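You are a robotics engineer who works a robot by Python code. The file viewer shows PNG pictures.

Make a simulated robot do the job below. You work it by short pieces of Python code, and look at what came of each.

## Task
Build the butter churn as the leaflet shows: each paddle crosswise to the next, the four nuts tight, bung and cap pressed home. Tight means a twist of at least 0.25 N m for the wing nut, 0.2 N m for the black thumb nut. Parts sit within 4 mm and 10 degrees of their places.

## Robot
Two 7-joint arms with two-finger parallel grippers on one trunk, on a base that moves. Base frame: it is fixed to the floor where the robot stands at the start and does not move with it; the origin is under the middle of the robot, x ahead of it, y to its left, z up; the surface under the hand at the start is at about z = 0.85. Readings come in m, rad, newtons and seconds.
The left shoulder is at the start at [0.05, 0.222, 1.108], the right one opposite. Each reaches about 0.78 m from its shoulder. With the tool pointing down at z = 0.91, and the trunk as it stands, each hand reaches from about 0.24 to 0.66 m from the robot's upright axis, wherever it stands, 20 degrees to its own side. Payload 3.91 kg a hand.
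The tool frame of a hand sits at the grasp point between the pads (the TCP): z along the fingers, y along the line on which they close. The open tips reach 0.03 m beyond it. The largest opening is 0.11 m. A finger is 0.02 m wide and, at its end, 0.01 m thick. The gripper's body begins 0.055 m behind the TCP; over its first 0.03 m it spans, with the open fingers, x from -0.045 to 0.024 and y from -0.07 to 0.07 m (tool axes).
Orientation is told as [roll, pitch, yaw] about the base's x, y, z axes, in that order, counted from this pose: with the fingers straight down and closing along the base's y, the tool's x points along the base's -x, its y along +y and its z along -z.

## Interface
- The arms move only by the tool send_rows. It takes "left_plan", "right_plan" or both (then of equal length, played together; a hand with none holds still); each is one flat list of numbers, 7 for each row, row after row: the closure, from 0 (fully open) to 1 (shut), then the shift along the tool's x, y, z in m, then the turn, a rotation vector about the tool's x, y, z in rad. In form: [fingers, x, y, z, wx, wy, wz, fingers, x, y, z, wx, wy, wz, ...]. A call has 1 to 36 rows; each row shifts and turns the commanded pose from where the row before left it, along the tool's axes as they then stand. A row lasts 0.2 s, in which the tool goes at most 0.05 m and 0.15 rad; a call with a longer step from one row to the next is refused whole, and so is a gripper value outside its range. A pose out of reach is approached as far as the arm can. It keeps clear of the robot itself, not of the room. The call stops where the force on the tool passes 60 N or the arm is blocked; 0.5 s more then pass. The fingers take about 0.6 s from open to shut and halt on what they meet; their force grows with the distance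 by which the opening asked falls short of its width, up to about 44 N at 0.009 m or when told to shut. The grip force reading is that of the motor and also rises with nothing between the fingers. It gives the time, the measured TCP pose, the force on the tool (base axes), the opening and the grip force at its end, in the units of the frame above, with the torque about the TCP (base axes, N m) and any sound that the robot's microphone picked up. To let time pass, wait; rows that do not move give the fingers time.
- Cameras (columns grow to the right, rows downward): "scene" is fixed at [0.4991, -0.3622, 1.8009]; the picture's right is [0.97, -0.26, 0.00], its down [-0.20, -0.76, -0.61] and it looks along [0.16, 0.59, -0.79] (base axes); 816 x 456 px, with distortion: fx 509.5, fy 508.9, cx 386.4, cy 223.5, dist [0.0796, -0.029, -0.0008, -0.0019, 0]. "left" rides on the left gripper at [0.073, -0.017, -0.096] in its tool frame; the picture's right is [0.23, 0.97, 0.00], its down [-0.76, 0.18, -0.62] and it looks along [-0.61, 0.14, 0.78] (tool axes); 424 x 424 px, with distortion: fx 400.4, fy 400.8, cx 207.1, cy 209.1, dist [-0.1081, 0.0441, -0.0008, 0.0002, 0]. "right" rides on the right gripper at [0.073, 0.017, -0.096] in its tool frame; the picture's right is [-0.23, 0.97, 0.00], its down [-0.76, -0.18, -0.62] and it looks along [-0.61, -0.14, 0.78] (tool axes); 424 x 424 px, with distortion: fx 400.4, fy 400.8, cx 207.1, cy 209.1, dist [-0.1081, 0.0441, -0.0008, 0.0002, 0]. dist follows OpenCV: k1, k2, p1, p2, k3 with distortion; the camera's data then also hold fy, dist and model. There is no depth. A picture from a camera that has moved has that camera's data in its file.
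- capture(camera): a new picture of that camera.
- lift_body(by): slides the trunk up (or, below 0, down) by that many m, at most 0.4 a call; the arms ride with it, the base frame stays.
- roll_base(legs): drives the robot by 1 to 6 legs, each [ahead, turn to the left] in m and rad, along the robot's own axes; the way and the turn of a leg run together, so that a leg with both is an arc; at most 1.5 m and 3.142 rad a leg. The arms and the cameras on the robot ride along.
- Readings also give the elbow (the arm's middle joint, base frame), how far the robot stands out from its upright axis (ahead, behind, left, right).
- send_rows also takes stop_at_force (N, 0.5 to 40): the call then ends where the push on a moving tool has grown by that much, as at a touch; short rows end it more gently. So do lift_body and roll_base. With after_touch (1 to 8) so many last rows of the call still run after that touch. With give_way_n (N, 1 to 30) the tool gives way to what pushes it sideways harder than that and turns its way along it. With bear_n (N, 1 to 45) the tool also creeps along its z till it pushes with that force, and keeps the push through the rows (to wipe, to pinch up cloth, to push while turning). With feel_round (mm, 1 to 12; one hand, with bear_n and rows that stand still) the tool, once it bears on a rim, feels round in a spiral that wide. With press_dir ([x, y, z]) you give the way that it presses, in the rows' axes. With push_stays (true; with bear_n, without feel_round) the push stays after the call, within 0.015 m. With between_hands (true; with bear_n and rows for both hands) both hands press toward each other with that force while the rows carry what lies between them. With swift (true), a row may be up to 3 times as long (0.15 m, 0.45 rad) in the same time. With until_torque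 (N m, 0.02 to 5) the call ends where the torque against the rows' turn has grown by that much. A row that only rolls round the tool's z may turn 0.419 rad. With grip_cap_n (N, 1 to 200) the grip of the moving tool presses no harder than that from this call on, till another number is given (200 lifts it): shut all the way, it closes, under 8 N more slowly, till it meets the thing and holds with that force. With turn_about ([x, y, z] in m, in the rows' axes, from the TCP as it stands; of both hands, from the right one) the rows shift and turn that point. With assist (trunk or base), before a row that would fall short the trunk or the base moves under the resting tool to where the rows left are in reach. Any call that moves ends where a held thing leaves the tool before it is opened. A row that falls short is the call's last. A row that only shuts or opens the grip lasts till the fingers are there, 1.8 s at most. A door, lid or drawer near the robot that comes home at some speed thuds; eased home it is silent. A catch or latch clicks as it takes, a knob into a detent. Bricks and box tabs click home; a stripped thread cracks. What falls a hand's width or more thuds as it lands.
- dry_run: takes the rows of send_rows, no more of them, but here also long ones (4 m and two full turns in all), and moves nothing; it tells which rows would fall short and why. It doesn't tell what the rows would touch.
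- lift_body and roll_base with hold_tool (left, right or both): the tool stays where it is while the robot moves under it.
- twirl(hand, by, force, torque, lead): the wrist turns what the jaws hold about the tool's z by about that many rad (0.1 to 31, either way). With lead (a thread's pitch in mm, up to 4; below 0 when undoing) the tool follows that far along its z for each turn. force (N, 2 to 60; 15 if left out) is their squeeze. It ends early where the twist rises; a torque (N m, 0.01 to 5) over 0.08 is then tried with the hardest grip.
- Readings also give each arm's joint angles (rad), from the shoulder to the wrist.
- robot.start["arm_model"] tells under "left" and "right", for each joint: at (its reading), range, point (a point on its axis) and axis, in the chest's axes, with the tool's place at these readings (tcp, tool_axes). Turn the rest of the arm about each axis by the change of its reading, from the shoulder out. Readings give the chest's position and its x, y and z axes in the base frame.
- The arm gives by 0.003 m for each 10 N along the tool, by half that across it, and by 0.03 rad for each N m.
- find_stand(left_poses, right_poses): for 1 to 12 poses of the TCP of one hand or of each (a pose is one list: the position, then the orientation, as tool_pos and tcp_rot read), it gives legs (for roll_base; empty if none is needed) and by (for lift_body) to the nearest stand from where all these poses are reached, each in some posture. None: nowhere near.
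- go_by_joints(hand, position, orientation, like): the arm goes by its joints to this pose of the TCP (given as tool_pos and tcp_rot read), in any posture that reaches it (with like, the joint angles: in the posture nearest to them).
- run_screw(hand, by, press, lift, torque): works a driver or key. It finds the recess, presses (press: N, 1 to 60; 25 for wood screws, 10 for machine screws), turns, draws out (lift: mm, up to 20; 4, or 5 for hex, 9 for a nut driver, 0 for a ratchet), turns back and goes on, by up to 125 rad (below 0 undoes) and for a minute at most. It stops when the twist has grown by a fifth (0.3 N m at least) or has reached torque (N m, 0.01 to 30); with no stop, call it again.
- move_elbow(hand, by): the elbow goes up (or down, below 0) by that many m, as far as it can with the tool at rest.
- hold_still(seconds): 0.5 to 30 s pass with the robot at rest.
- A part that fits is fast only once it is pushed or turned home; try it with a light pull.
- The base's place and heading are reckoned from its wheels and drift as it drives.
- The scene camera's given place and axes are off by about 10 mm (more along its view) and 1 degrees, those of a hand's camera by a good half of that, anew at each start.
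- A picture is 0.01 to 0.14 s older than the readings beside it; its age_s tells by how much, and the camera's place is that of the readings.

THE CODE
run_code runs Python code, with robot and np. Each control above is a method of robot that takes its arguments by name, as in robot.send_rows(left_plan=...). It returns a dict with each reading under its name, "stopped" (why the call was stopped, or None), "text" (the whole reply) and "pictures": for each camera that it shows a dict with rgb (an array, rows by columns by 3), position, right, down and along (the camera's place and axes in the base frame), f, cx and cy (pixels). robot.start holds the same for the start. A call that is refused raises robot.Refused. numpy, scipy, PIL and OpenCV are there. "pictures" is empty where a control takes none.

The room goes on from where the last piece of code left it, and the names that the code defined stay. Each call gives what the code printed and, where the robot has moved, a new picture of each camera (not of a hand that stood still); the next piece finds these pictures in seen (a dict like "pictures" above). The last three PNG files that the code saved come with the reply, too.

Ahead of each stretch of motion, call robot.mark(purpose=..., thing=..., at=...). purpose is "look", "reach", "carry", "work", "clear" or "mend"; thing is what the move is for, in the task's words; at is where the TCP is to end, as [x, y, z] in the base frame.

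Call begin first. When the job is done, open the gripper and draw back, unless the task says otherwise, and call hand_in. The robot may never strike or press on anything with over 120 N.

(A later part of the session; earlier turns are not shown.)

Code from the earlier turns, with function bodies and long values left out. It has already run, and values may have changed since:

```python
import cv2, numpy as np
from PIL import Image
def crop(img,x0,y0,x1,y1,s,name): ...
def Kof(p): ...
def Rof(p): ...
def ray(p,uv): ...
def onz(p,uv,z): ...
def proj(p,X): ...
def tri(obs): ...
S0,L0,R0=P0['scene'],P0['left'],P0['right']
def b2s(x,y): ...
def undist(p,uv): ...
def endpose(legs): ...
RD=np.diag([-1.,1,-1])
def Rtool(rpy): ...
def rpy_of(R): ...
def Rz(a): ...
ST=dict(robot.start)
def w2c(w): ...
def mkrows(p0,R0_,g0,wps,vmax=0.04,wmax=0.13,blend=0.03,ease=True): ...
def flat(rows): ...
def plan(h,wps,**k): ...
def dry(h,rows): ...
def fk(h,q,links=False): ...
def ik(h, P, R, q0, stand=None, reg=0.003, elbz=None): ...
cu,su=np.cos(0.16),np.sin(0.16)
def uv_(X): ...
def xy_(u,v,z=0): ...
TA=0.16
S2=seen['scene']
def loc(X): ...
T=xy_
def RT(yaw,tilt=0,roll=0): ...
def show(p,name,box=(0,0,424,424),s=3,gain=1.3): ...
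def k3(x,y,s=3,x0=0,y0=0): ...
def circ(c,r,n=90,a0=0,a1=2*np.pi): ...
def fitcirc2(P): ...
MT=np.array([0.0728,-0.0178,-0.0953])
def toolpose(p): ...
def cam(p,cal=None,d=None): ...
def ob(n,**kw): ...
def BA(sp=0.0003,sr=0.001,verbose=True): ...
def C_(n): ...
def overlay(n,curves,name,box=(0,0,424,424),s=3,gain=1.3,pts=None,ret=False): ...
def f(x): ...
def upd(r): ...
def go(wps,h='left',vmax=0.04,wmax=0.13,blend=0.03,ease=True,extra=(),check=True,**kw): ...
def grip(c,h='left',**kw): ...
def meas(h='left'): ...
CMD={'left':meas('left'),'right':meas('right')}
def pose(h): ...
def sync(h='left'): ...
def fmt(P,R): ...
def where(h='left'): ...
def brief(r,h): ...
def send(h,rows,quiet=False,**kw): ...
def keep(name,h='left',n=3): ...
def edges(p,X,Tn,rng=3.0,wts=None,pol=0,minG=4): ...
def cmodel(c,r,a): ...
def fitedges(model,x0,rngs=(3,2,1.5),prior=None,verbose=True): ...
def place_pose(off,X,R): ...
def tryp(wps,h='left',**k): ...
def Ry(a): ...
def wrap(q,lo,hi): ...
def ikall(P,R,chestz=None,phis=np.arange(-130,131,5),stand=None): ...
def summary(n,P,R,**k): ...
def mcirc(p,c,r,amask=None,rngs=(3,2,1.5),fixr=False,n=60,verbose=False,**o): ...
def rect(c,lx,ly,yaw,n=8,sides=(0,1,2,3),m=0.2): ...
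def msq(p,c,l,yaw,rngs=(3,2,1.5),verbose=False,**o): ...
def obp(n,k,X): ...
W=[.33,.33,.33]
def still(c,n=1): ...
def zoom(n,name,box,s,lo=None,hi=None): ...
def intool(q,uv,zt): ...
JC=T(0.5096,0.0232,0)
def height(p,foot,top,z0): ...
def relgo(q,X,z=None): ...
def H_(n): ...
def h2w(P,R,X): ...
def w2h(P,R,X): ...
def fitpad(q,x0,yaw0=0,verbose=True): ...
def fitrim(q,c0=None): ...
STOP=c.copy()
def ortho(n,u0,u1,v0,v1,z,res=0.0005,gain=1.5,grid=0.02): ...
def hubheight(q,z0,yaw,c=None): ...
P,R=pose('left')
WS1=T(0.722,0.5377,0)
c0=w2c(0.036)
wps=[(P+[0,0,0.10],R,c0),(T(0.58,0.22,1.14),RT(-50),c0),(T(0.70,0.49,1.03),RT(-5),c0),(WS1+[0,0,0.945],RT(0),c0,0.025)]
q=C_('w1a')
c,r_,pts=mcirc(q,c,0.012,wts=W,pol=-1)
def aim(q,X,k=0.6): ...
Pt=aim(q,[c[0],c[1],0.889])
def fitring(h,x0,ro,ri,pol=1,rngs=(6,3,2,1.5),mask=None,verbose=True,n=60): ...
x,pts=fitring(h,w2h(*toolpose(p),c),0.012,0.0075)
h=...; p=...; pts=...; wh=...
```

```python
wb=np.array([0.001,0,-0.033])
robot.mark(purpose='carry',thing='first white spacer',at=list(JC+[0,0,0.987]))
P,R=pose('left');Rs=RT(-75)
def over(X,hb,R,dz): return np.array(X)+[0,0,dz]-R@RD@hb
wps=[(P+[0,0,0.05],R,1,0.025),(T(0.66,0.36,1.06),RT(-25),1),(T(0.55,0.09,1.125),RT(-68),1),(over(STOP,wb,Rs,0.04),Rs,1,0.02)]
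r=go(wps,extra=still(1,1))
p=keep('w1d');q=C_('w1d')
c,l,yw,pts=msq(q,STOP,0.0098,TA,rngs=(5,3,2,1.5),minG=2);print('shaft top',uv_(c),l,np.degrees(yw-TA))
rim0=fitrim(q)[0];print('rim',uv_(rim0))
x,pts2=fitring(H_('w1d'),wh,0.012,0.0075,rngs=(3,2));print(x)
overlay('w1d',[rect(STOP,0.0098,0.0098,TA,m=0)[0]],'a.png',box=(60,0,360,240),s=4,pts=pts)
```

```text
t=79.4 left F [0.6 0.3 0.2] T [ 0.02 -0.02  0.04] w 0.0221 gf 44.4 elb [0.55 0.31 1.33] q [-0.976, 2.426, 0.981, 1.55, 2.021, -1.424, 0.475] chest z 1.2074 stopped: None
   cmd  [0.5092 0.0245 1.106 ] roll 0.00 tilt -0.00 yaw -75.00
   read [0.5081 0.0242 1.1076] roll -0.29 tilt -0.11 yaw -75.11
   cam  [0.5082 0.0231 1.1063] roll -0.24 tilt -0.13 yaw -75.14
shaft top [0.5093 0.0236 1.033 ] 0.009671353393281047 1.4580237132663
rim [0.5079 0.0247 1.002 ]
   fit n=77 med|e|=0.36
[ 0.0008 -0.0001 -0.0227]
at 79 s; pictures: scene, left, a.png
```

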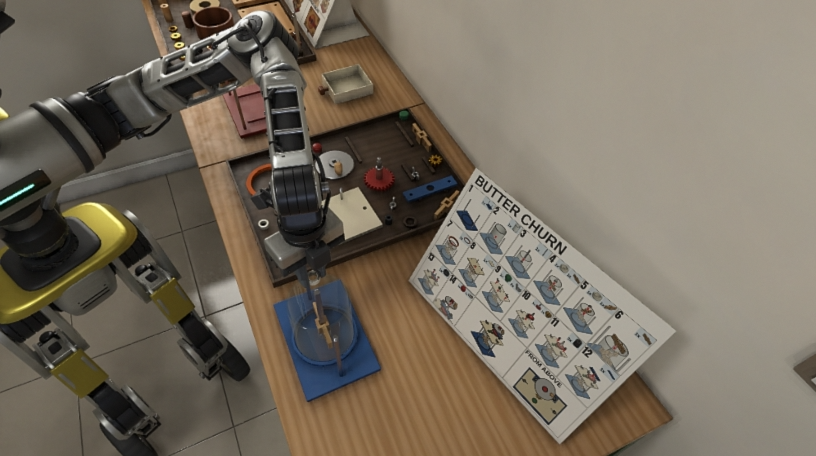

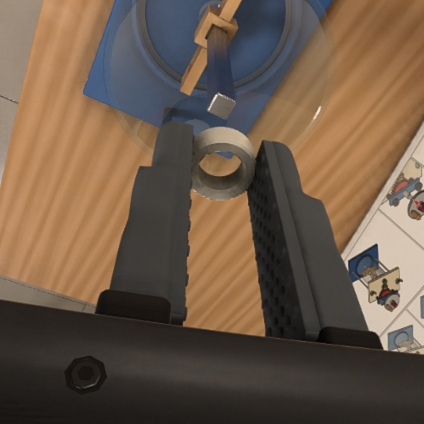

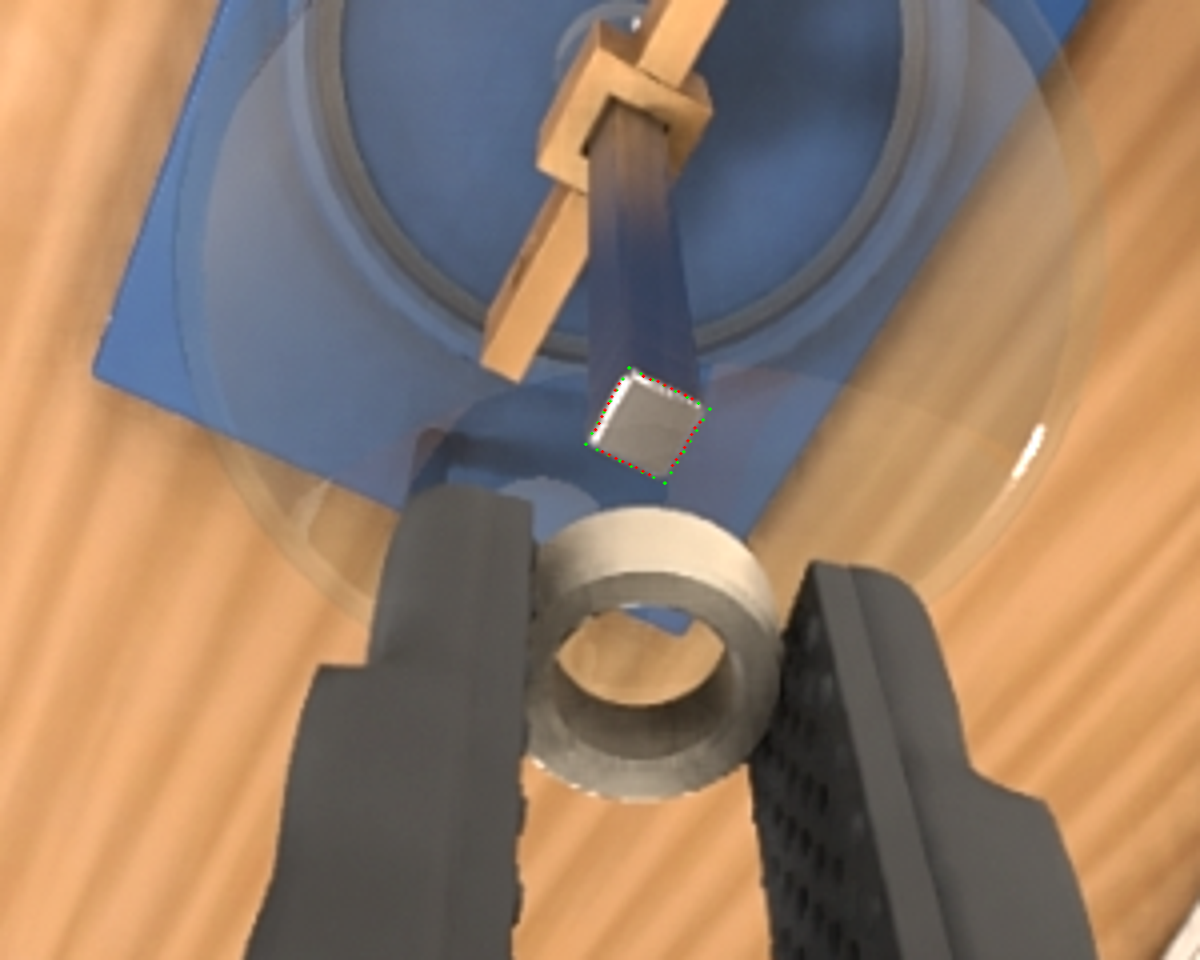

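```python
Pt=aim(q,over(c,wb,Rs,0.004),0.6)
r=go([(Pt+[0,0,0.012],Rs,1,0.012),(Pt,Rs,1,0.006)],extra=still(1,1))
p=keep('w1e');q=C_('w1e')
print('shaft-hole',uv_(STOP-h2w(q['tP'],q['tR'],wb)),uv_(STOP-h2w(*meas(),wb)))
overlay('w1e',[np.vstack([rect(STOP-[0,0,k],0.01,0.01,TA+0.01,m=0,n=2)[0] for k in np.arange(0,0.11,0.004)]),rect(STOP,0.0098,0.0098,TA+0.01,m=0)[0]],'a.png',box=(150,10,300,210),s=6)
```

```text
t=81.0 left F [ 0.7 -0.6  0. ] T [-0.04  0.02 -0.04] w 0.0221 gf 44.2 elb [0.56 0.3  1.32] q [-1.03, 2.417, 0.946, 1.581, 1.981, -1.34, 0.489] chest z 1.2074 stopped: None
   cmd  [0.5096 0.0253 1.0698] roll 0.00 tilt -0.00 yaw -75.00
   read [0.5105 0.024  1.0686] roll -0.17 tilt -0.11 yaw -75.11
   cam  [0.5084 0.0239 1.0703] roll -0.28 tilt -0.02 yaw -75.00
shaft-hole [ 0.0009  0.0006 -0.0043] [-0.0001  0.0005 -0.0034]
at 81 s; pictures: scene, left, a.png
```

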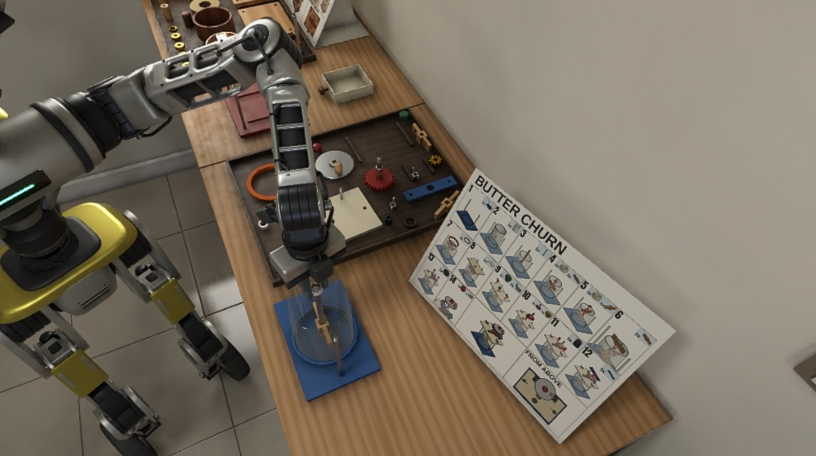

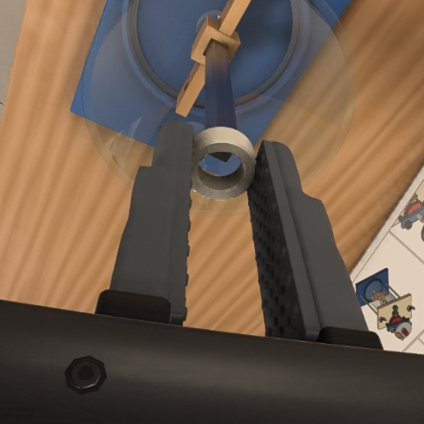

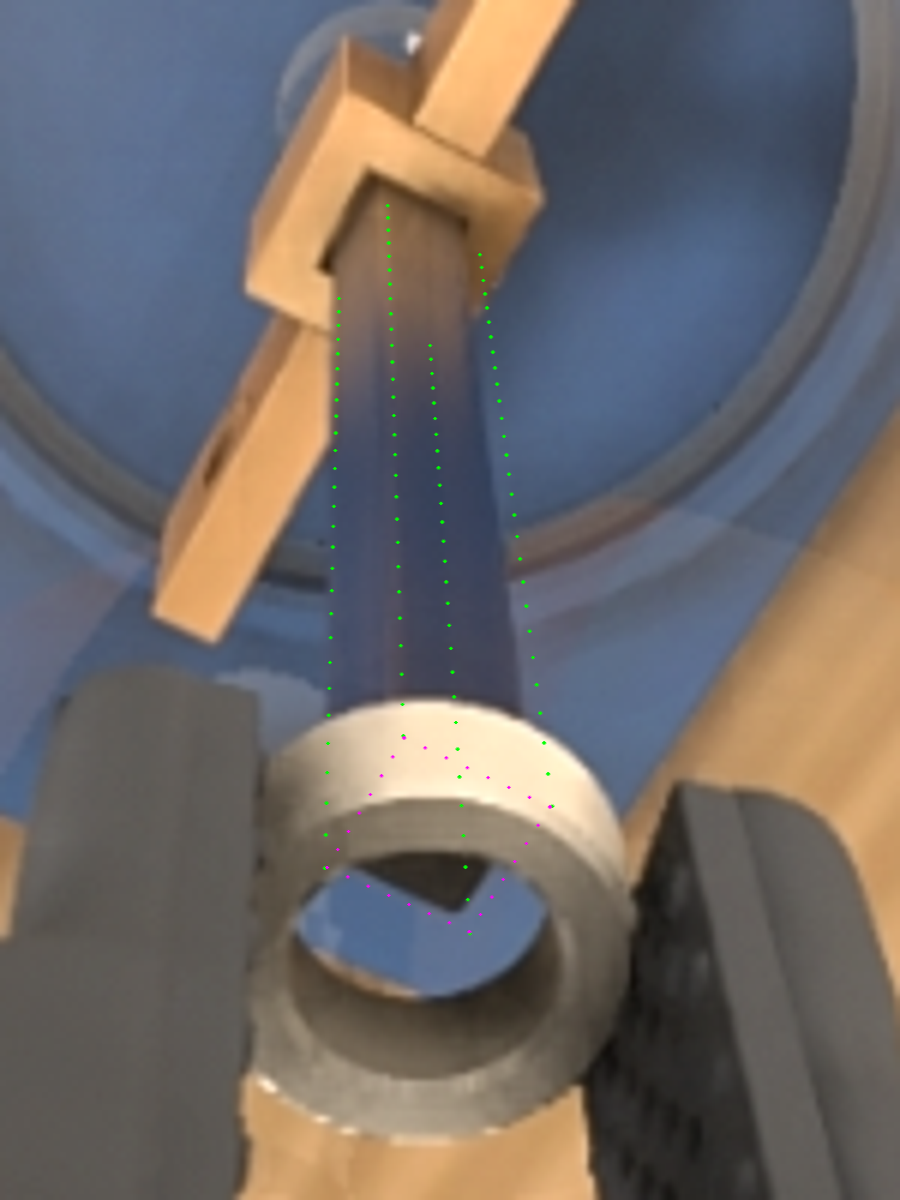

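```python
SY=TA+0.01
def shaftedges(q,c,yaw,zs,l=0.0097):
    K=rect(c,l,l,yaw,m=0,n=2)[0][::2];u=proj(q,K-[0,0,zs.mean()]);ax=proj(q,np.array([c-[0,0,zs[0]],c-[0,0,zs[-1]]]));d=ax[1]-ax[0];s_=(u-ax[0])@[d[1],-d[0]]
    X=np.vstack([K[i]-np.c_[0*zs,0*zs,zs] for i in(s_.argmin(),s_.argmax())]);return X,np.tile([0,0,1.],(len(X),1))
Xr,Tr=rect(STOP,0.0097,0.0097,SY,n=14,m=0.05);uv=proj(q,Xr);k=(uv[:,1]>156)&(uv[:,0]>208)
x,pts=fitedges(lambda x:[(q,*shaftedges(q,np.array([x[0],x[1],1.033]),SY,np.arange(0.016,0.05,0.002)),dict(minG=1)),(q,*[a[k] for a in rect([x[0],x[1],1.033],0.0097,0.0097,SY,n=14,m=0.05)],dict(minG=2))],STOP[:2],rngs=(4,2,1.5))
d=np.array([x[0],x[1],1.033])-h2w(q['tP'],q['tR'],wb);print(uv_(d));d[2]=0
P,R=pose('left');d*=0.7
if np.linalg.norm(d)<0.002:
    r=go([(P+d+[0,0,-0.002],R,1,0.002),(P+d+[0,0,-0.012],R,1,0.0025),(np.r_[(P+d)[:2],0.986],R,1,0.005)],stop_at_force=4,blend=0,ease=False)
    p=keep('w1f');show(p,'a.png',box=(60,0,380,330),s=3)
```

```text
fit n=51 med|e|=0.63
[-0.0001  0.0011 -0.0043]
t=85.5 left F [-0.4 -0.1  0.8] T [-0.02  0.01  0.03] w 0.0221 gf 44.4 elb [0.56 0.28 1.29] q [-1.155, 2.45, 0.845, 1.595, 1.915, -1.136, 0.517] chest z 1.2065 stopped: None
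   cmd  [0.5095 0.0261 0.986 ] roll 0.00 tilt -0.00 yaw -75.00
   read [0.5093 0.0248 0.9848] roll -0.17 tilt -0.17 yaw -75.11
   cam  [0.5085 0.0232 0.985 ] roll -0.24 tilt -0.13 yaw -74.97
at 86 s; pictures: scene, left, a.png
```

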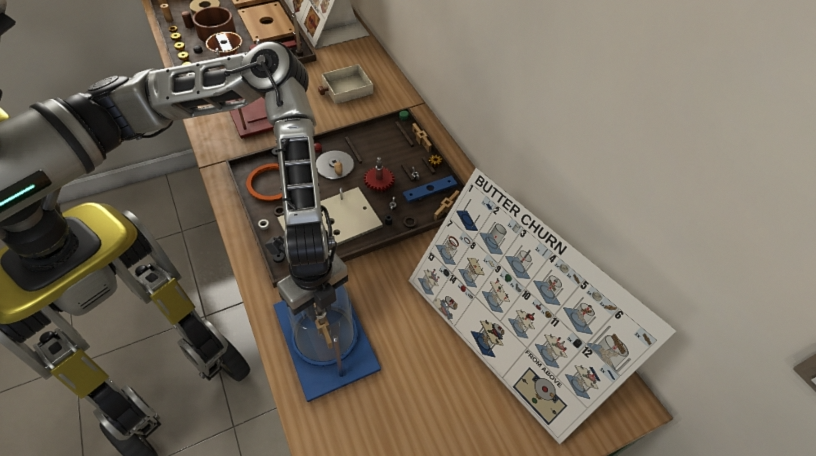

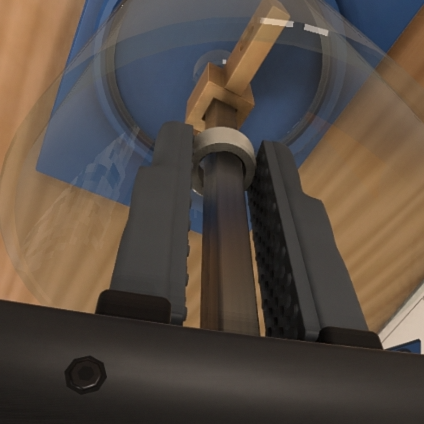

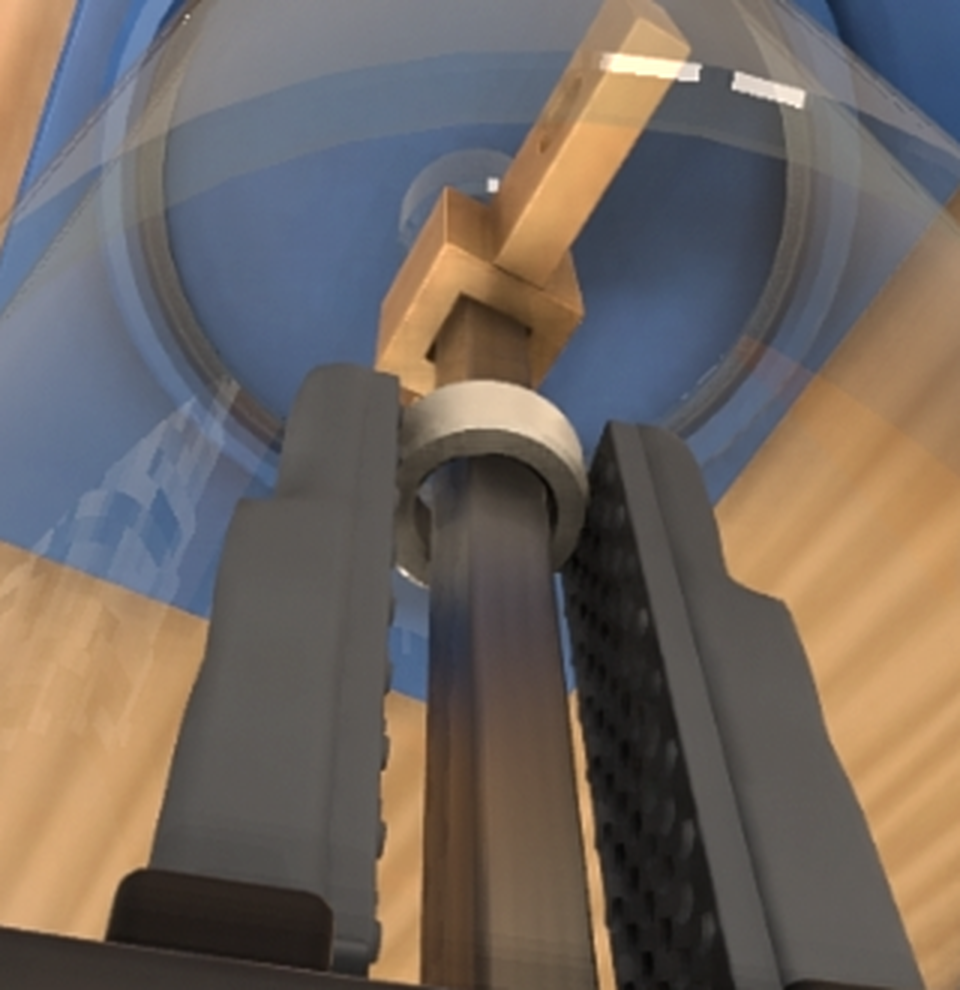

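```python
robot.mark(purpose='clear',thing='first white spacer',at=list(JC+[0,0,1.08]))
r=send('left',still(w2c(0.034),3))
p=keep('w1g');show(p,'a.png',box=(120,0,330,250),s=4)
s0=C_('s0');s1=C_('s1')
A=onz(s0,k3(553,509),0.85);Bk=onz(s0,k3(942,660),0.85);print('front foot',uv_(A),'back foot',uv_(Bk))
# side plane through both feet
n=np.cross(Bk-A,[0,0,1]);n/=np.linalg.norm(n)
def onplane(p,uv,X0,n):
    d=ray(p,uv)[0];return p['position']+d*((X0-p['position'])@n)/(d@n)
print('edge',uv_(onplane(s0,k3(880,1018),A,n)),uv_(onplane(s0,k3(700,725),A,n)),'top',uv_(onplane(S0,(476,168),A,n)),'scene foot',uv_(onz(S0,(409,281),0.85)),uv_(onz(S0,(560,443),0.85)))
for k,uv in [('s1',k3(130,685)),('s0',k3(1122,527))]:
    print(k,uv_(onz(C_(k),uv,0.881)))
x,pts=hubheight(s1,0.881,TA+np.radians(28),c=onz(s1,k3(130,685),0.881))
overlay('s1',[rect(x[:3],0.022,0.022,x[3]*30,m=0)[0],rect(x[:3],0.094,0.008,x[3]*30,m=0)[0]],'b.png',box=(0,160,130,290),s=7)
crop(S2['rgb'],380,140,520,300,6,'c.png')
```

```text
t=86.5 left F [ 0.1 -0.   0.2] T [-0.05  0.02 -0.01] w 0.0339 gf 0.0 elb [0.56 0.29 1.29] q [-1.154, 2.449, 0.845, 1.597, 1.913, -1.136, 0.517] chest z 1.2066 stopped: None
front foot [0.721  0.0731 0.85  ] back foot [0.9051 0.1191 0.85  ]
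edge [0.8347 0.1016 1.0547] [0.7806 0.088  0.95  ] top [0.8665 0.1095 1.1018] scene foot [0.7173 0.0715 0.85  ] [ 0.8151 -0.3315  0.85  ]
s1 [0.8891 0.2191 0.881 ]
s0 [0.8846 0.2219 0.881 ]
   fit n=161 med|e|=0.10
hub [0.8826 0.2224 0.8869] 28.19060868005049
at 87 s; pictures: scene, left, a.png, b.png, c.png
```

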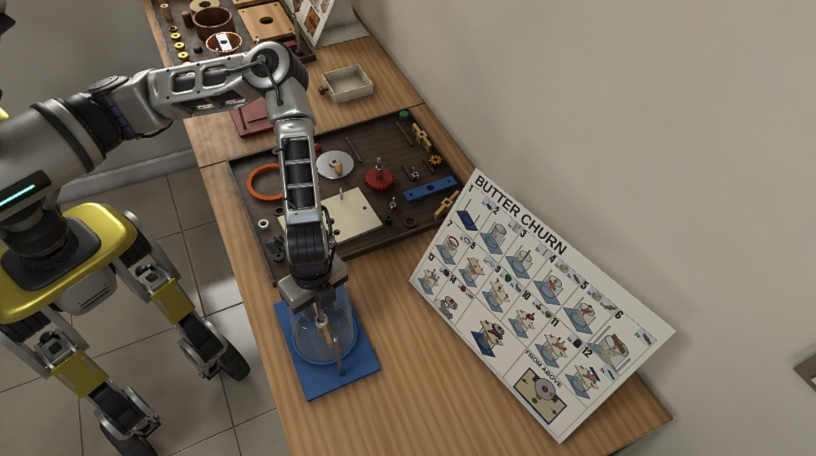

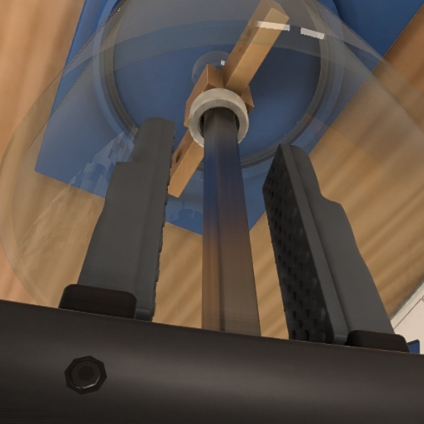

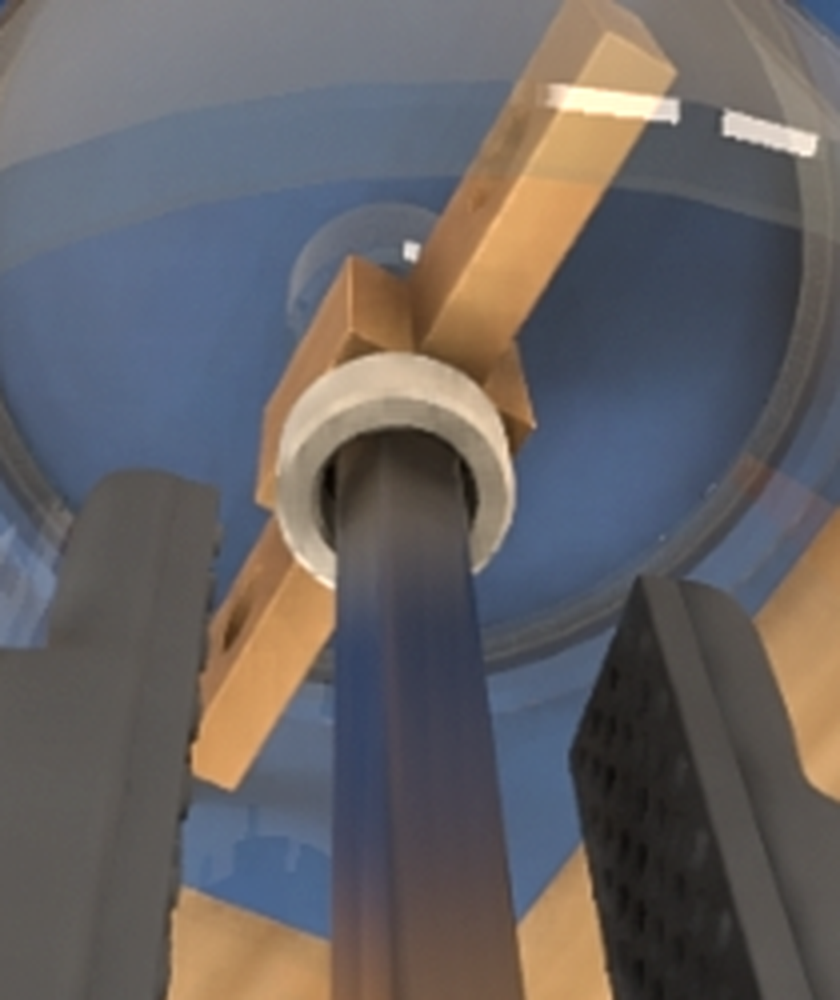

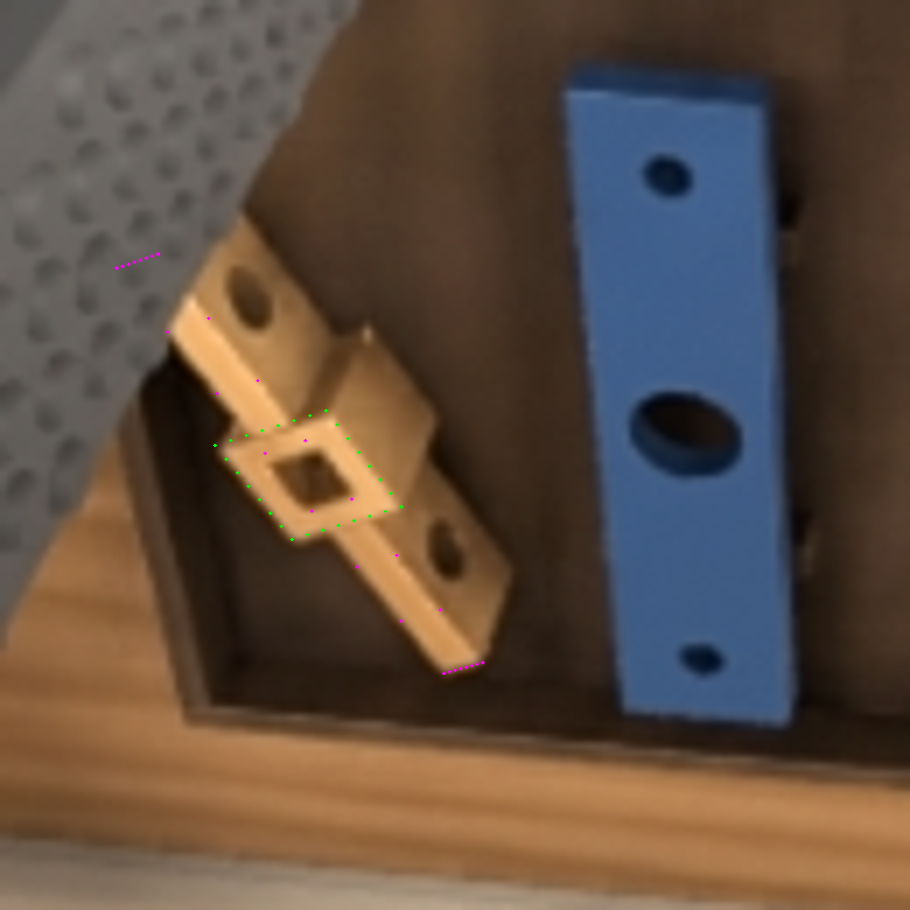

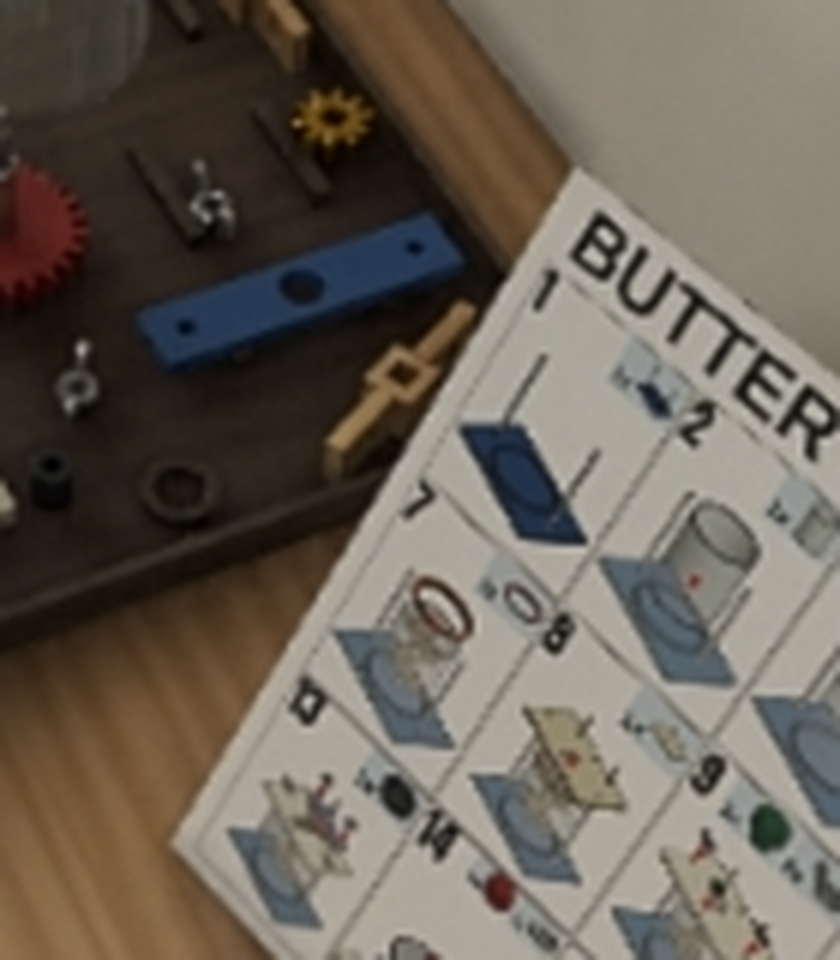

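```python
def lift(by,**kw):
    z0=ST['chest position'][2]
    r=upd(robot.lift_body(by=by,**kw))
    for h in CMD:
        if kw.get('hold_tool') not in(h,'both'): CMD[h]=(CMD[h][0]+[0,0,by],CMD[h][1])
    brief(r,'left');where();return r
PD3=T(0.887,0.2205,0.869);R3=RT(28.5,20);c0=w2c(0.031)
def tcp_for(X,R,zt=0.02,xt=0): return np.array(X)-R@[xt,0,zt]
robot.mark(purpose='reach',thing='second paddle',at=list(tcp_for(PD3,R3,0.025)))
P,R=pose('left')
wps=[(P+[0,0,0.10],R,c0),(T(0.60,0.14,1.11),RT(-35,5),c0),(T(0.76,0.24,1.09),RT(20,18),c0)]
r=go(wps)
r=lift(-0.095)
Pg=tcp_for(PD3,R3,0.025)
tryp([(Pg+[0,0,0.05],R3,c0),(Pg,R3,c0)])
p=keep('p3_0');show(p,'a.png')
```

```text
t=90.3 left F [0.4 0.1 0.1] T [ 0.    0.01 -0.02] w 0.0308 gf 0.1 elb [0.58 0.48 1.27] q [-0.541, 1.827, 0.522, 1.525, 1.482, -1.545, 1.557] chest z 1.2083 stopped: None
   cmd  [0.76 0.24 1.09] roll 0.00 tilt 18.00 yaw 20.00
   read [0.76   0.2391 1.0883] roll 0.06 tilt 17.88 yaw 20.17
   cam  [0.7572 0.2385 1.0882] roll 0.09 tilt 17.76 yaw 20.04
t=92.0 left F [ 0.2  0.6 -0.3] T [ 0.    0.01 -0.01] w 0.0308 gf 0.1 elb [0.58 0.48 1.17] q [-0.557, 1.82, 0.55, 1.525, 1.471, -1.555, 1.553] chest z 1.1133 stopped: None
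   cmd  [0.76  0.24  0.995] roll 0.00 tilt 18.00 yaw 20.00
   read [0.7595 0.239  0.994 ] roll 0.06 tilt 17.82 yaw 19.88
   cam  [0.7579 0.2379 0.9952] roll 0.09 tilt 17.94 yaw 19.98
6 left hand would fall short: row 5, 6 (row 5: joint 1 at its end (1 is at the shoulder); short by 0.01 m and 0.0 rad; another posture of the arm reaches the last pose; with assist the robot looks for a place from which the rows are
at 92 s; pictures: scene, right, left, a.png
```

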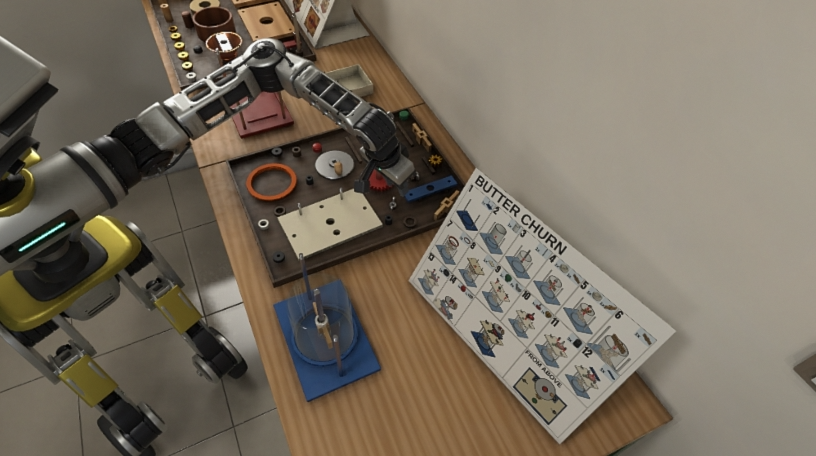

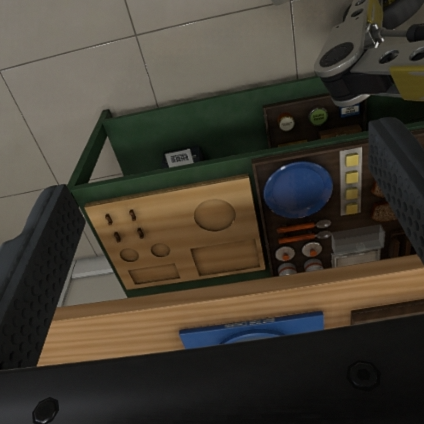

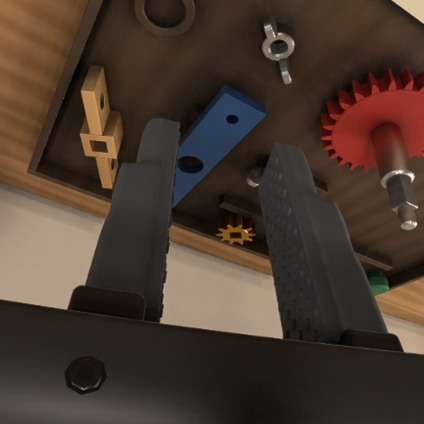

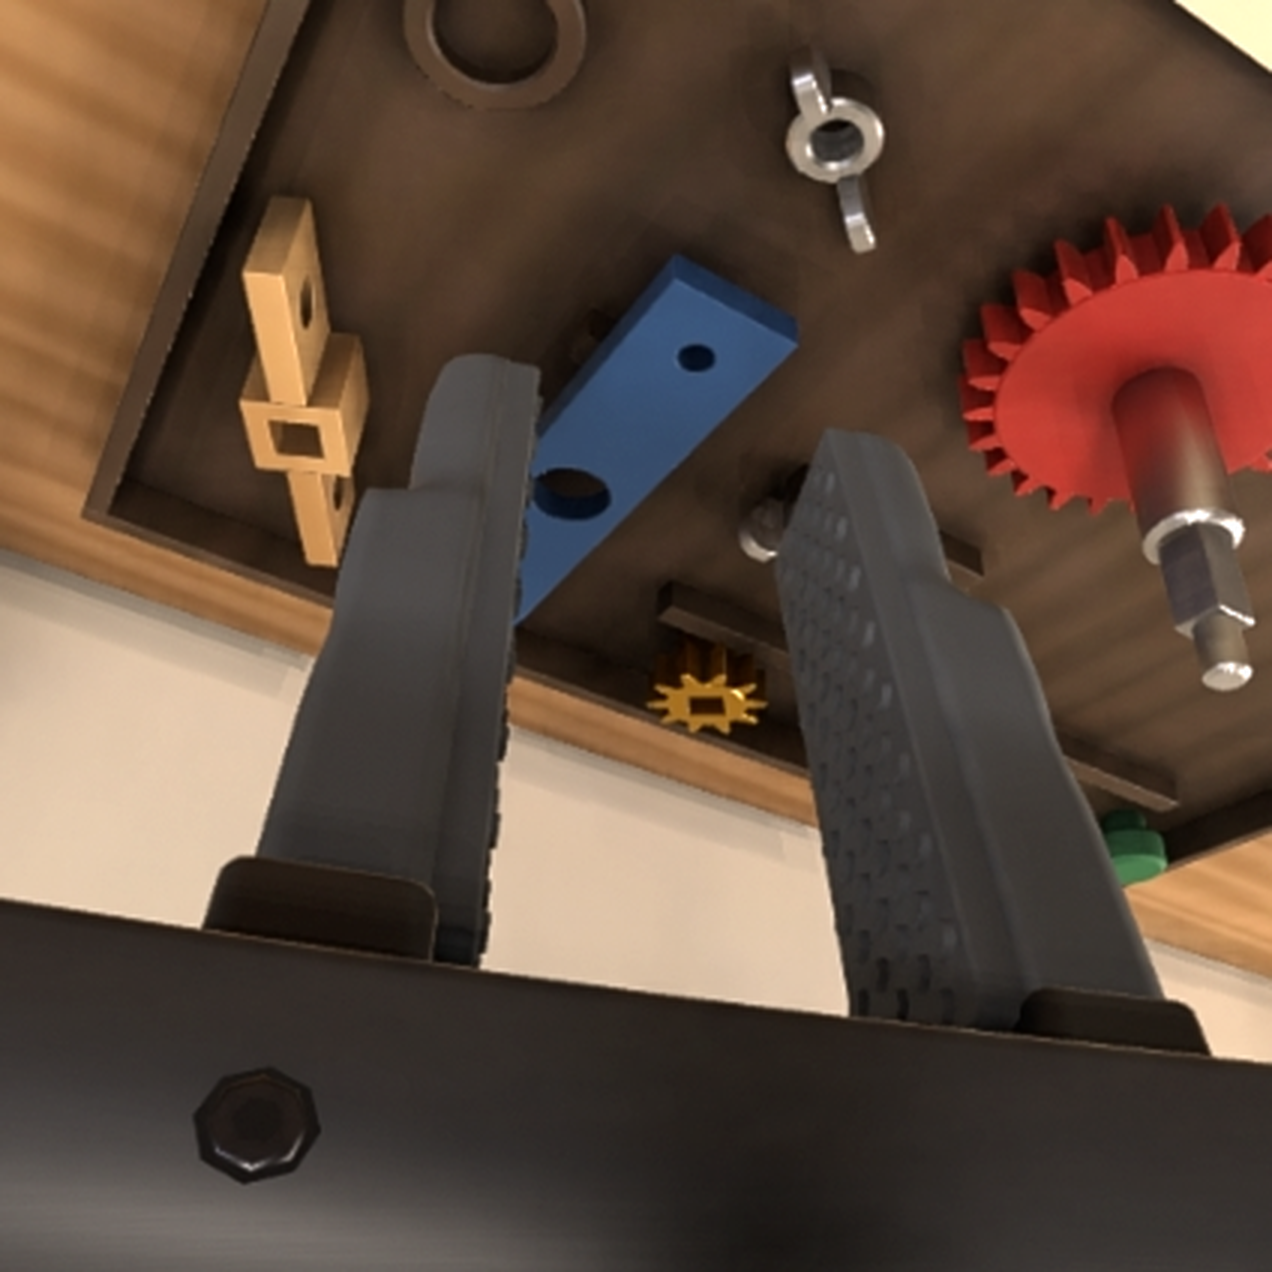

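```python
def simj(q0,q1,n=10,pr=True):
    c=np.array(ST['chest position'],float);Cc=np.array(ST['chest axes']).T;out=[]
    for t in np.linspace(0,1,n+1):
        p,R,L=fk('left',np.array(q0)*(1-t)+np.array(q1)*t,True);P=Cc@p+c;R=Cc@R
        out.append((P,R,Cc@L[3]+c))
        if pr: print('  ',fmt(P,R),'elb',uv_(Cc@L[3]+c).round(2),'cam',uv_(P+R@MT).round(3))
    return out
def sol(P,R,phi,sb=0,wb=0,**k):
    return [x for x in ikall(P,R,phis=[phi],**k) if x[1]==sb and x[2]==wb][0]
q=C_('p3_0')
def mpad(x,z=0.8805): 
    c=[x[0],x[1],z];return [(q,*rect(c,0.022,0.022,x[2]*30,n=12,m=0.05),dict(minG=2)),(q,*rect(c,0.094,0.008,x[2]*30,n=30,m=0.02),dict(minG=2))]
c=onz(q,k3(295,437),0.8805)
x,pts=fitedges(mpad,[c[0],c[1],(TA+0.5)/30],rngs=(4,2,1.5));print(uv_([x[0],x[1],0.88]),np.degrees(x[2]*30-TA))
PD3=np.array([x[0],x[1],0.869]);R3=RT(np.degrees(x[2]*30-TA),20);Pg=tcp_for(PD3,R3,0.025)
for phi in [40,70,95]:
    o=sol(Pg+[0,0,0.055],R3,phi);print(phi,o[3],o[4]);simj(ST['left_joint angles'],o[3],6)
```

```text
fit n=155 med|e|=0.13
[0.889  0.2201 0.88  ] 27.79144690209984
40 [ 1.982   0.878  -2.7383  0.6316  2.0904 -1.2026  1.1926] -0.17264417481277095
   [0.7595 0.2391 0.9954] roll 0.09 tilt 17.85 yaw 19.94 elb [0.58 0.48 1.18] cam [0.673 0.189 1.064]
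   [0.7783 0.3189 0.9194] roll 2.65 tilt 6.22 yaw 32.02 elb [0.58 0.52 1.14] cam [0.72  0.256 1.005]
   [0.7585 0.3375 0.8278] roll 6.75 tilt -5.34 yaw 37.73 elb [0.58 0.52 1.09] cam [0.726 0.276 0.927]
   [0.732  0.3063 0.7612] roll 10.31 tilt -12.06 yaw 37.27 elb [0.58 0.48 1.06] cam [0.711 0.247 0.865]
   [0.7349 0.2589 0.7453] roll 10.85 tilt -10.54 yaw 32.31 elb [0.59 0.42 1.06] cam [0.707 0.2   0.847]
   [0.7904 0.2213 0.799 ] roll 7.63 tilt 0.63 yaw 27.13 elb [0.6  0.37 1.1 ] cam [0.739 0.161 0.89 ]
   [0.8813 0.2161 0.9474] roll 0.00 tilt 20.00 yaw 27.80 elb [0.58 0.34 1.17] cam [0.8   0.153 1.012]
70 [ 1.8045  0.997  -2.0952  0.6316  1.5797 -1.3604  1.2371] 0.47041539364338636
   [0.7595 0.2391 0.9954] roll 0.09 tilt 17.85 yaw 19.94 elb [0.58 0.48 1.18] cam [0.673 0.189 1.064]
   [0.7958 0.3147 0.9519] roll -0.04 tilt 11.54 yaw 31.95 elb [0.58 0.51 1.15] cam [0.729 0.252 1.031]
   [0.8013 0.3448 0.8849] roll 1.85 tilt 4.06 yaw 37.86 elb [0.58 0.52 1.1 ] cam [0.751 0.28  0.974]
   [0.7952 0.327  0.8274] roll 4.14 tilt -0.99 yaw 38.01 elb [0.58 0.49 1.07] cam [0.754 0.264 0.922]
   [0.7989 0.2823 0.8073] roll 4.99 tilt -0.81 yaw 34.04 elb [0.59 0.45 1.06] cam [0.754 0.221 0.902]
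   [0.8283 0.2371 0.8428] roll 3.72 tilt 6.24 yaw 29.16 elb [0.6  0.39 1.09] cam [0.768 0.176 0.928]
   [0.8813 0.2161 0.9473] roll 0.00 tilt 19.99 yaw 27.80 elb [0.59 0.36 1.14] cam [0.8   0.153 1.012]
95 [ 1.5603  1.0252 -1.4719  0.6316  1.1688 -1.4945  1.2102] 0.5126207560365772
   [0.7595 0.2391 0.9954] roll 0.09 tilt 17.85 yaw 19.94 elb [0.58 0.48 1.18] cam [0.673 0.189 1.064]
   [0.8069 0.3111 0.9748] roll -2.08 tilt 15.14 yaw 31.74 elb [0.58 0.51 1.15] cam [0.733 0.249 1.048]
   [0.8268 0.3493 0.9272] roll -1.74 tilt 10.49 yaw 38.13 elb [0.58 0.52 1.11] cam [0.766 0.283 1.008]
   [0.8327 0.3442 0.878 ] roll -0.12 tilt 6.73 yaw 39.19 elb [0.58 0.5  1.08] cam [0.779 0.278 0.964]
   [0.8381 0.306  0.8539] roll 1.14 tilt 6.16 yaw 36.16 elb [0.59 0.46 1.06] cam [0.783 0.241 0.94 ]
   [0.8536 0.2557 0.8734] roll 1.23 tilt 10.39 yaw 31.31 elb [0.6  0.41 1.07] cam [0.788 0.193 0.954]
   [0.8813 0.2161 0.9473] roll 0.00 tilt 19.99 yaw 27.80 elb [0.59 0.36 1.11] cam [0.8   0.153 1.012]
at 92 s; pictures: none, as the robot has not moved
```

```python
import itertools,time
print('gear top',uv_(tri([(C_('s1'),k3(501,586)),(C_('p3_0'),k3(1227,675))])[0]))
t0=time.time();res=[]
for (u,v,z,tl) in itertools.product([0.70,0.76,0.82],[0.28,0.34,0.42],[0.93,0.99],[10,25]):
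    rows=plan('left',[(T(u,v,z),RT(22,tl),c0),(Pg+[0,0,0.05],R3,c0),(Pg,R3,c0)])
    d=robot.dry_run(left_plan=flat(rows[:36]))['text']
    res.append((u,v,z,tl,len(rows),'OK' if 'every row' in d else d[28:110]))
for x in res: print(x)
print(time.time()-t0)
```

```text
gear top [0.7716 0.3606 0.945 ]
(0.7, 0.28, 0.93, 10, 10, 'OK')
(0.7, 0.28, 0.93, 25, 10, 'OK')
(0.7, 0.28, 0.99, 10, 10, 'row 9, 10 (row 9: joint 1 at its end (1 is at the shoulder); short by 0.009 m and ')
(0.7, 0.28, 0.99, 25, 10, 'row 9, 10 (row 9: joint 1 at its end (1 is at the shoulder); short by 0.009 m and ')
(0.7, 0.34, 0.93, 10, 12, 'OK')
(0.7, 0.34, 0.93, 25, 12, 'OK')
(0.7, 0.34, 0.99, 10, 11, 'row 10, 11 (row 10: joint 1 at its end (1 is at the shoulder); short by 0.008 m an')
(0.7, 0.34, 0.99, 25, 11, 'OK')
(0.7, 0.42, 0.93, 10, 15, 'OK')
(0.7, 0.42, 0.93, 25, 15, 'OK')
(0.7, 0.42, 0.99, 10, 14, 'OK')
(0.7, 0.42, 0.99, 25, 14, 'OK')
(0.76, 0.28, 0.93, 10, 8, 'row 7, 8 (row 7: joint 1 at its end (1 is at the shoulder); short by 0.009 m and 0')
(0.76, 0.28, 0.93, 25, 8, 'row 7, 8 (row 7: joint 1 at its end (1 is at the shoulder); short by 0.008 m and 0')
(0.76, 0.28, 0.99, 10, 7, 'row 6, 7 (row 6: joint 1 at its end (1 is at the shoulder); short by 0.011 m and 0')
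(0.76, 0.28, 0.99, 25, 7, 'row 6, 7 (row 6: joint 1 at its end (1 is at the shoulder); short by 0.011 m and 0')
(0.76, 0.34, 0.93, 10, 10, 'OK')
(0.76, 0.34, 0.93, 25, 10, 'OK')
(0.76, 0.34, 0.99, 10, 10, 'OK')
(0.76, 0.34, 0.99, 25, 10, 'row 9, 10 (row 9: joint 1 at its end (1 is at the shoulder); short by 0.008 m and ')
(0.76, 0.42, 0.93, 10, 13, 'OK')
(0.76, 0.42, 0.93, 25, 13, 'OK')
(0.76, 0.42, 0.99, 10, 13, 'OK')
(0.76, 0.42, 0.99, 25, 13, 'OK')
(0.82, 0.28, 0.93, 10, 7, 'row 6, 7 (row 6: joint 1 at its end (1 is at the shoulder); short by 0.011 m and 0')
(0.82, 0.28, 0.93, 25, 7, 'row 6, 7 (row 6: joint 1 at its end (1 is at the shoulder); short by 0.009 m and 0')
(0.82, 0.28, 0.99, 10, 7, 'row 6, 7 (row 6: joint 1 at its end (1 is at the shoulder); short by 0.015 m and 0')
(0.82, 0.28, 0.99, 25, 7, 'row 6, 7 (row 6: joint 1 at its end (1 is at the shoulder); short by 0.012 m and 0')
(0.82, 0.34, 0.93, 10, 10, 'row 9, 10 (row 9: joint 1 at its end (1 is at the shoulder); short by 0.009 m and ')
(0.82, 0.34, 0.93, 25, 10, 'row 9, 10 (row 9: joint 1 at its end (1 is at the shoulder); short by 0.008 m and ')
(0.82, 0.34, 0.99, 10, 9, 'row 8, 9 (row 8: joint 1 at its end (1 is at the shoulder); short by 0.009 m and 0')
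(0.82, 0.34, 0.99, 25, 9, 'row 8, 9 (row 8: joint 1 at its end (1 is at the shoulder); short by 0.008 m and 0')
(0.82, 0.42, 0.93, 10, 13, 'OK')
(0.82, 0.42, 0.93, 25, 13, 'OK')
(0.82, 0.42, 0.99, 10, 13, 'OK')
(0.82, 0.42, 0.99, 25, 13, 'OK')
16.24051332473755
at 92 s; pictures: scene
```

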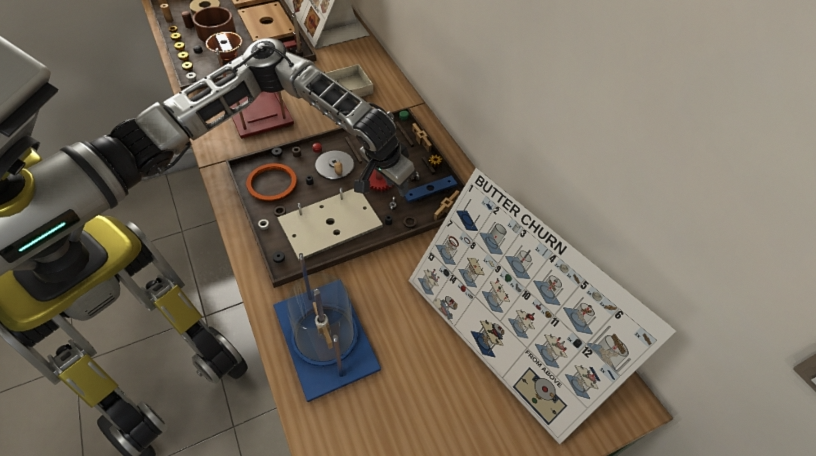

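```python
wps=[(T(0.745,0.375,1.0),RT(22,10),c0),(T(0.81,0.31,0.995),RT(25,15),c0),(Pg+[0,0,0.05],R3,c0,0.025)]
if tryp(wps+[(Pg,R3,c0)]):
    r=go(wps,extra=still(c0,1))
    p=keep('p3a');q=C_('p3a')
    x,pts=fitedges(mpad,x,rngs=(6,3,2,1.5));print(uv_([x[0],x[1],0.88]),np.degrees(x[2]*30-TA))
    c=np.array([x[0],x[1],0.8805])
    overlay('p3a',[rect(c,0.022,0.022,x[2]*30,m=0)[0],rect(c,0.094,0.008,x[2]*30,m=0)[0]],'a.png')
```

```text
14 every row is in reach
t=94.9 left F [ 1.5 -0.1  0. ] T [ 0.03 -0.02  0.02] w 0.0308 gf 0.0 elb [0.58 0.33 1.17] q [-1.182, 2.295, 0.337, 0.607, 2.173, -1.185, 1.178] chest z 1.1132 stopped: None
   cmd  [0.8815 0.2161 0.9425] roll 0.00 tilt 20.00 yaw 27.79
   read [0.8816 0.2131 0.9403] roll 0.40 tilt 20.05 yaw 27.79
   cam  [0.8801 0.2134 0.9392] roll 0.45 tilt 20.15 yaw 27.87
Traceback (most recent call last):
  File "code59", line 6, in <module>
    x,pts=fitedges(mpad,x,rngs=(6,3,2,1.5));print(uv_([x[0],x[1],0.88]),np.degrees(x[2]*30-TA))
          ~~~~~~~~^^^^^^^^^^^^^^^^^^^^^^^^^
  File "code20", line 24, in fitedges
    x=np.array(x0,float)
ValueError: could not convert string to float: 'OK'
at 95 s; pictures: scene, left
```

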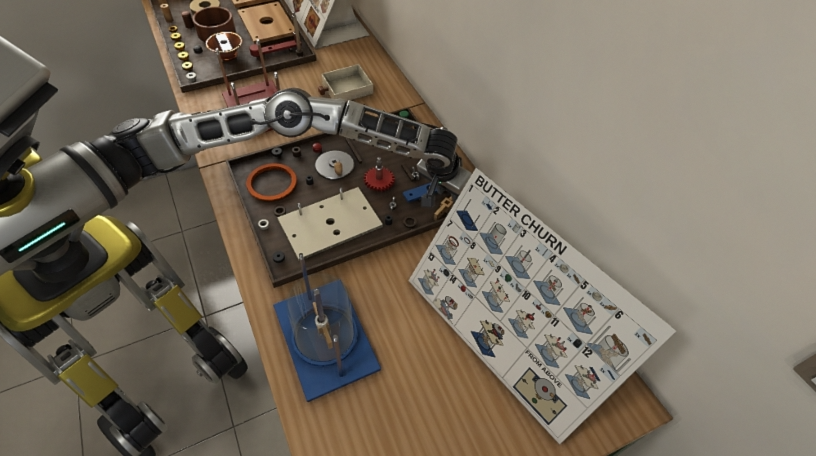

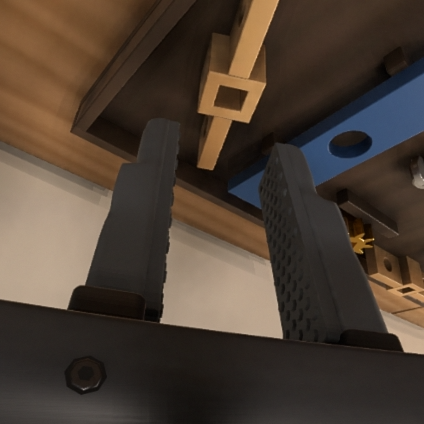

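```python
def fitpadw(q,c,yaw,z=0.8805,rngs=(6,3,2,1.5)):
    def m(x):
        c=[x[0],x[1],z];return [(q,*rect(c,0.022,0.022,x[2]*30,n=12,m=0.05),dict(minG=2)),(q,*rect(c,0.0112,0.0112,x[2]*30),dict(minG=2,wts=W,pol=1)),(q,*rect(c,0.094,0.008,x[2]*30,n=30,m=0.02),dict(minG=2))]
    x,pts=fitedges(m,[c[0],c[1],yaw/30],rngs=rngs);c=np.array([x[0],x[1],z]);print('paddle',uv_(c),np.degrees(x[2]*30-TA));return c,x[2]*30
c,yw=fitpadw(q,onz(q,(231,98),0.8805),TA+np.radians(27.8))
overlay('p3a',[rect(c,0.022,0.022,yw,m=0)[0],rect(c,0.094,0.008,yw,m=0)[0]],'a.png')
Pt=aim(q,tcp_for([c[0],c[1],0.869],R3,0.025),0.6);print(uv_(Pt))
tryp([(Pt+[0,0,0.02],R3,c0,0.012),(Pt,R3,c0,0.008)])
summary('pad3',Pt,R3)
```

```text
fit n=159 med|e|=0.34
paddle [0.8884 0.2207 0.8805] 27.703211174483354
[0.8817 0.2183 0.8944]
6 left hand would fall short: row 3, 4, 5 (row 3: joint 1 at its end (1 is at the shoulder); short by 0.003 m and 0.0 rad; another posture of the arm reaches the last pose; with assist the robot looks for a place from which the rows
pad3     | flip none | norm phi -130..130 best -125 m=0.59 q=[1.3, 0.4, 1.1, 0.6, -1.2, -1.4, 0.6] ez=1.05
at 95 s; pictures: scene, a.png
```

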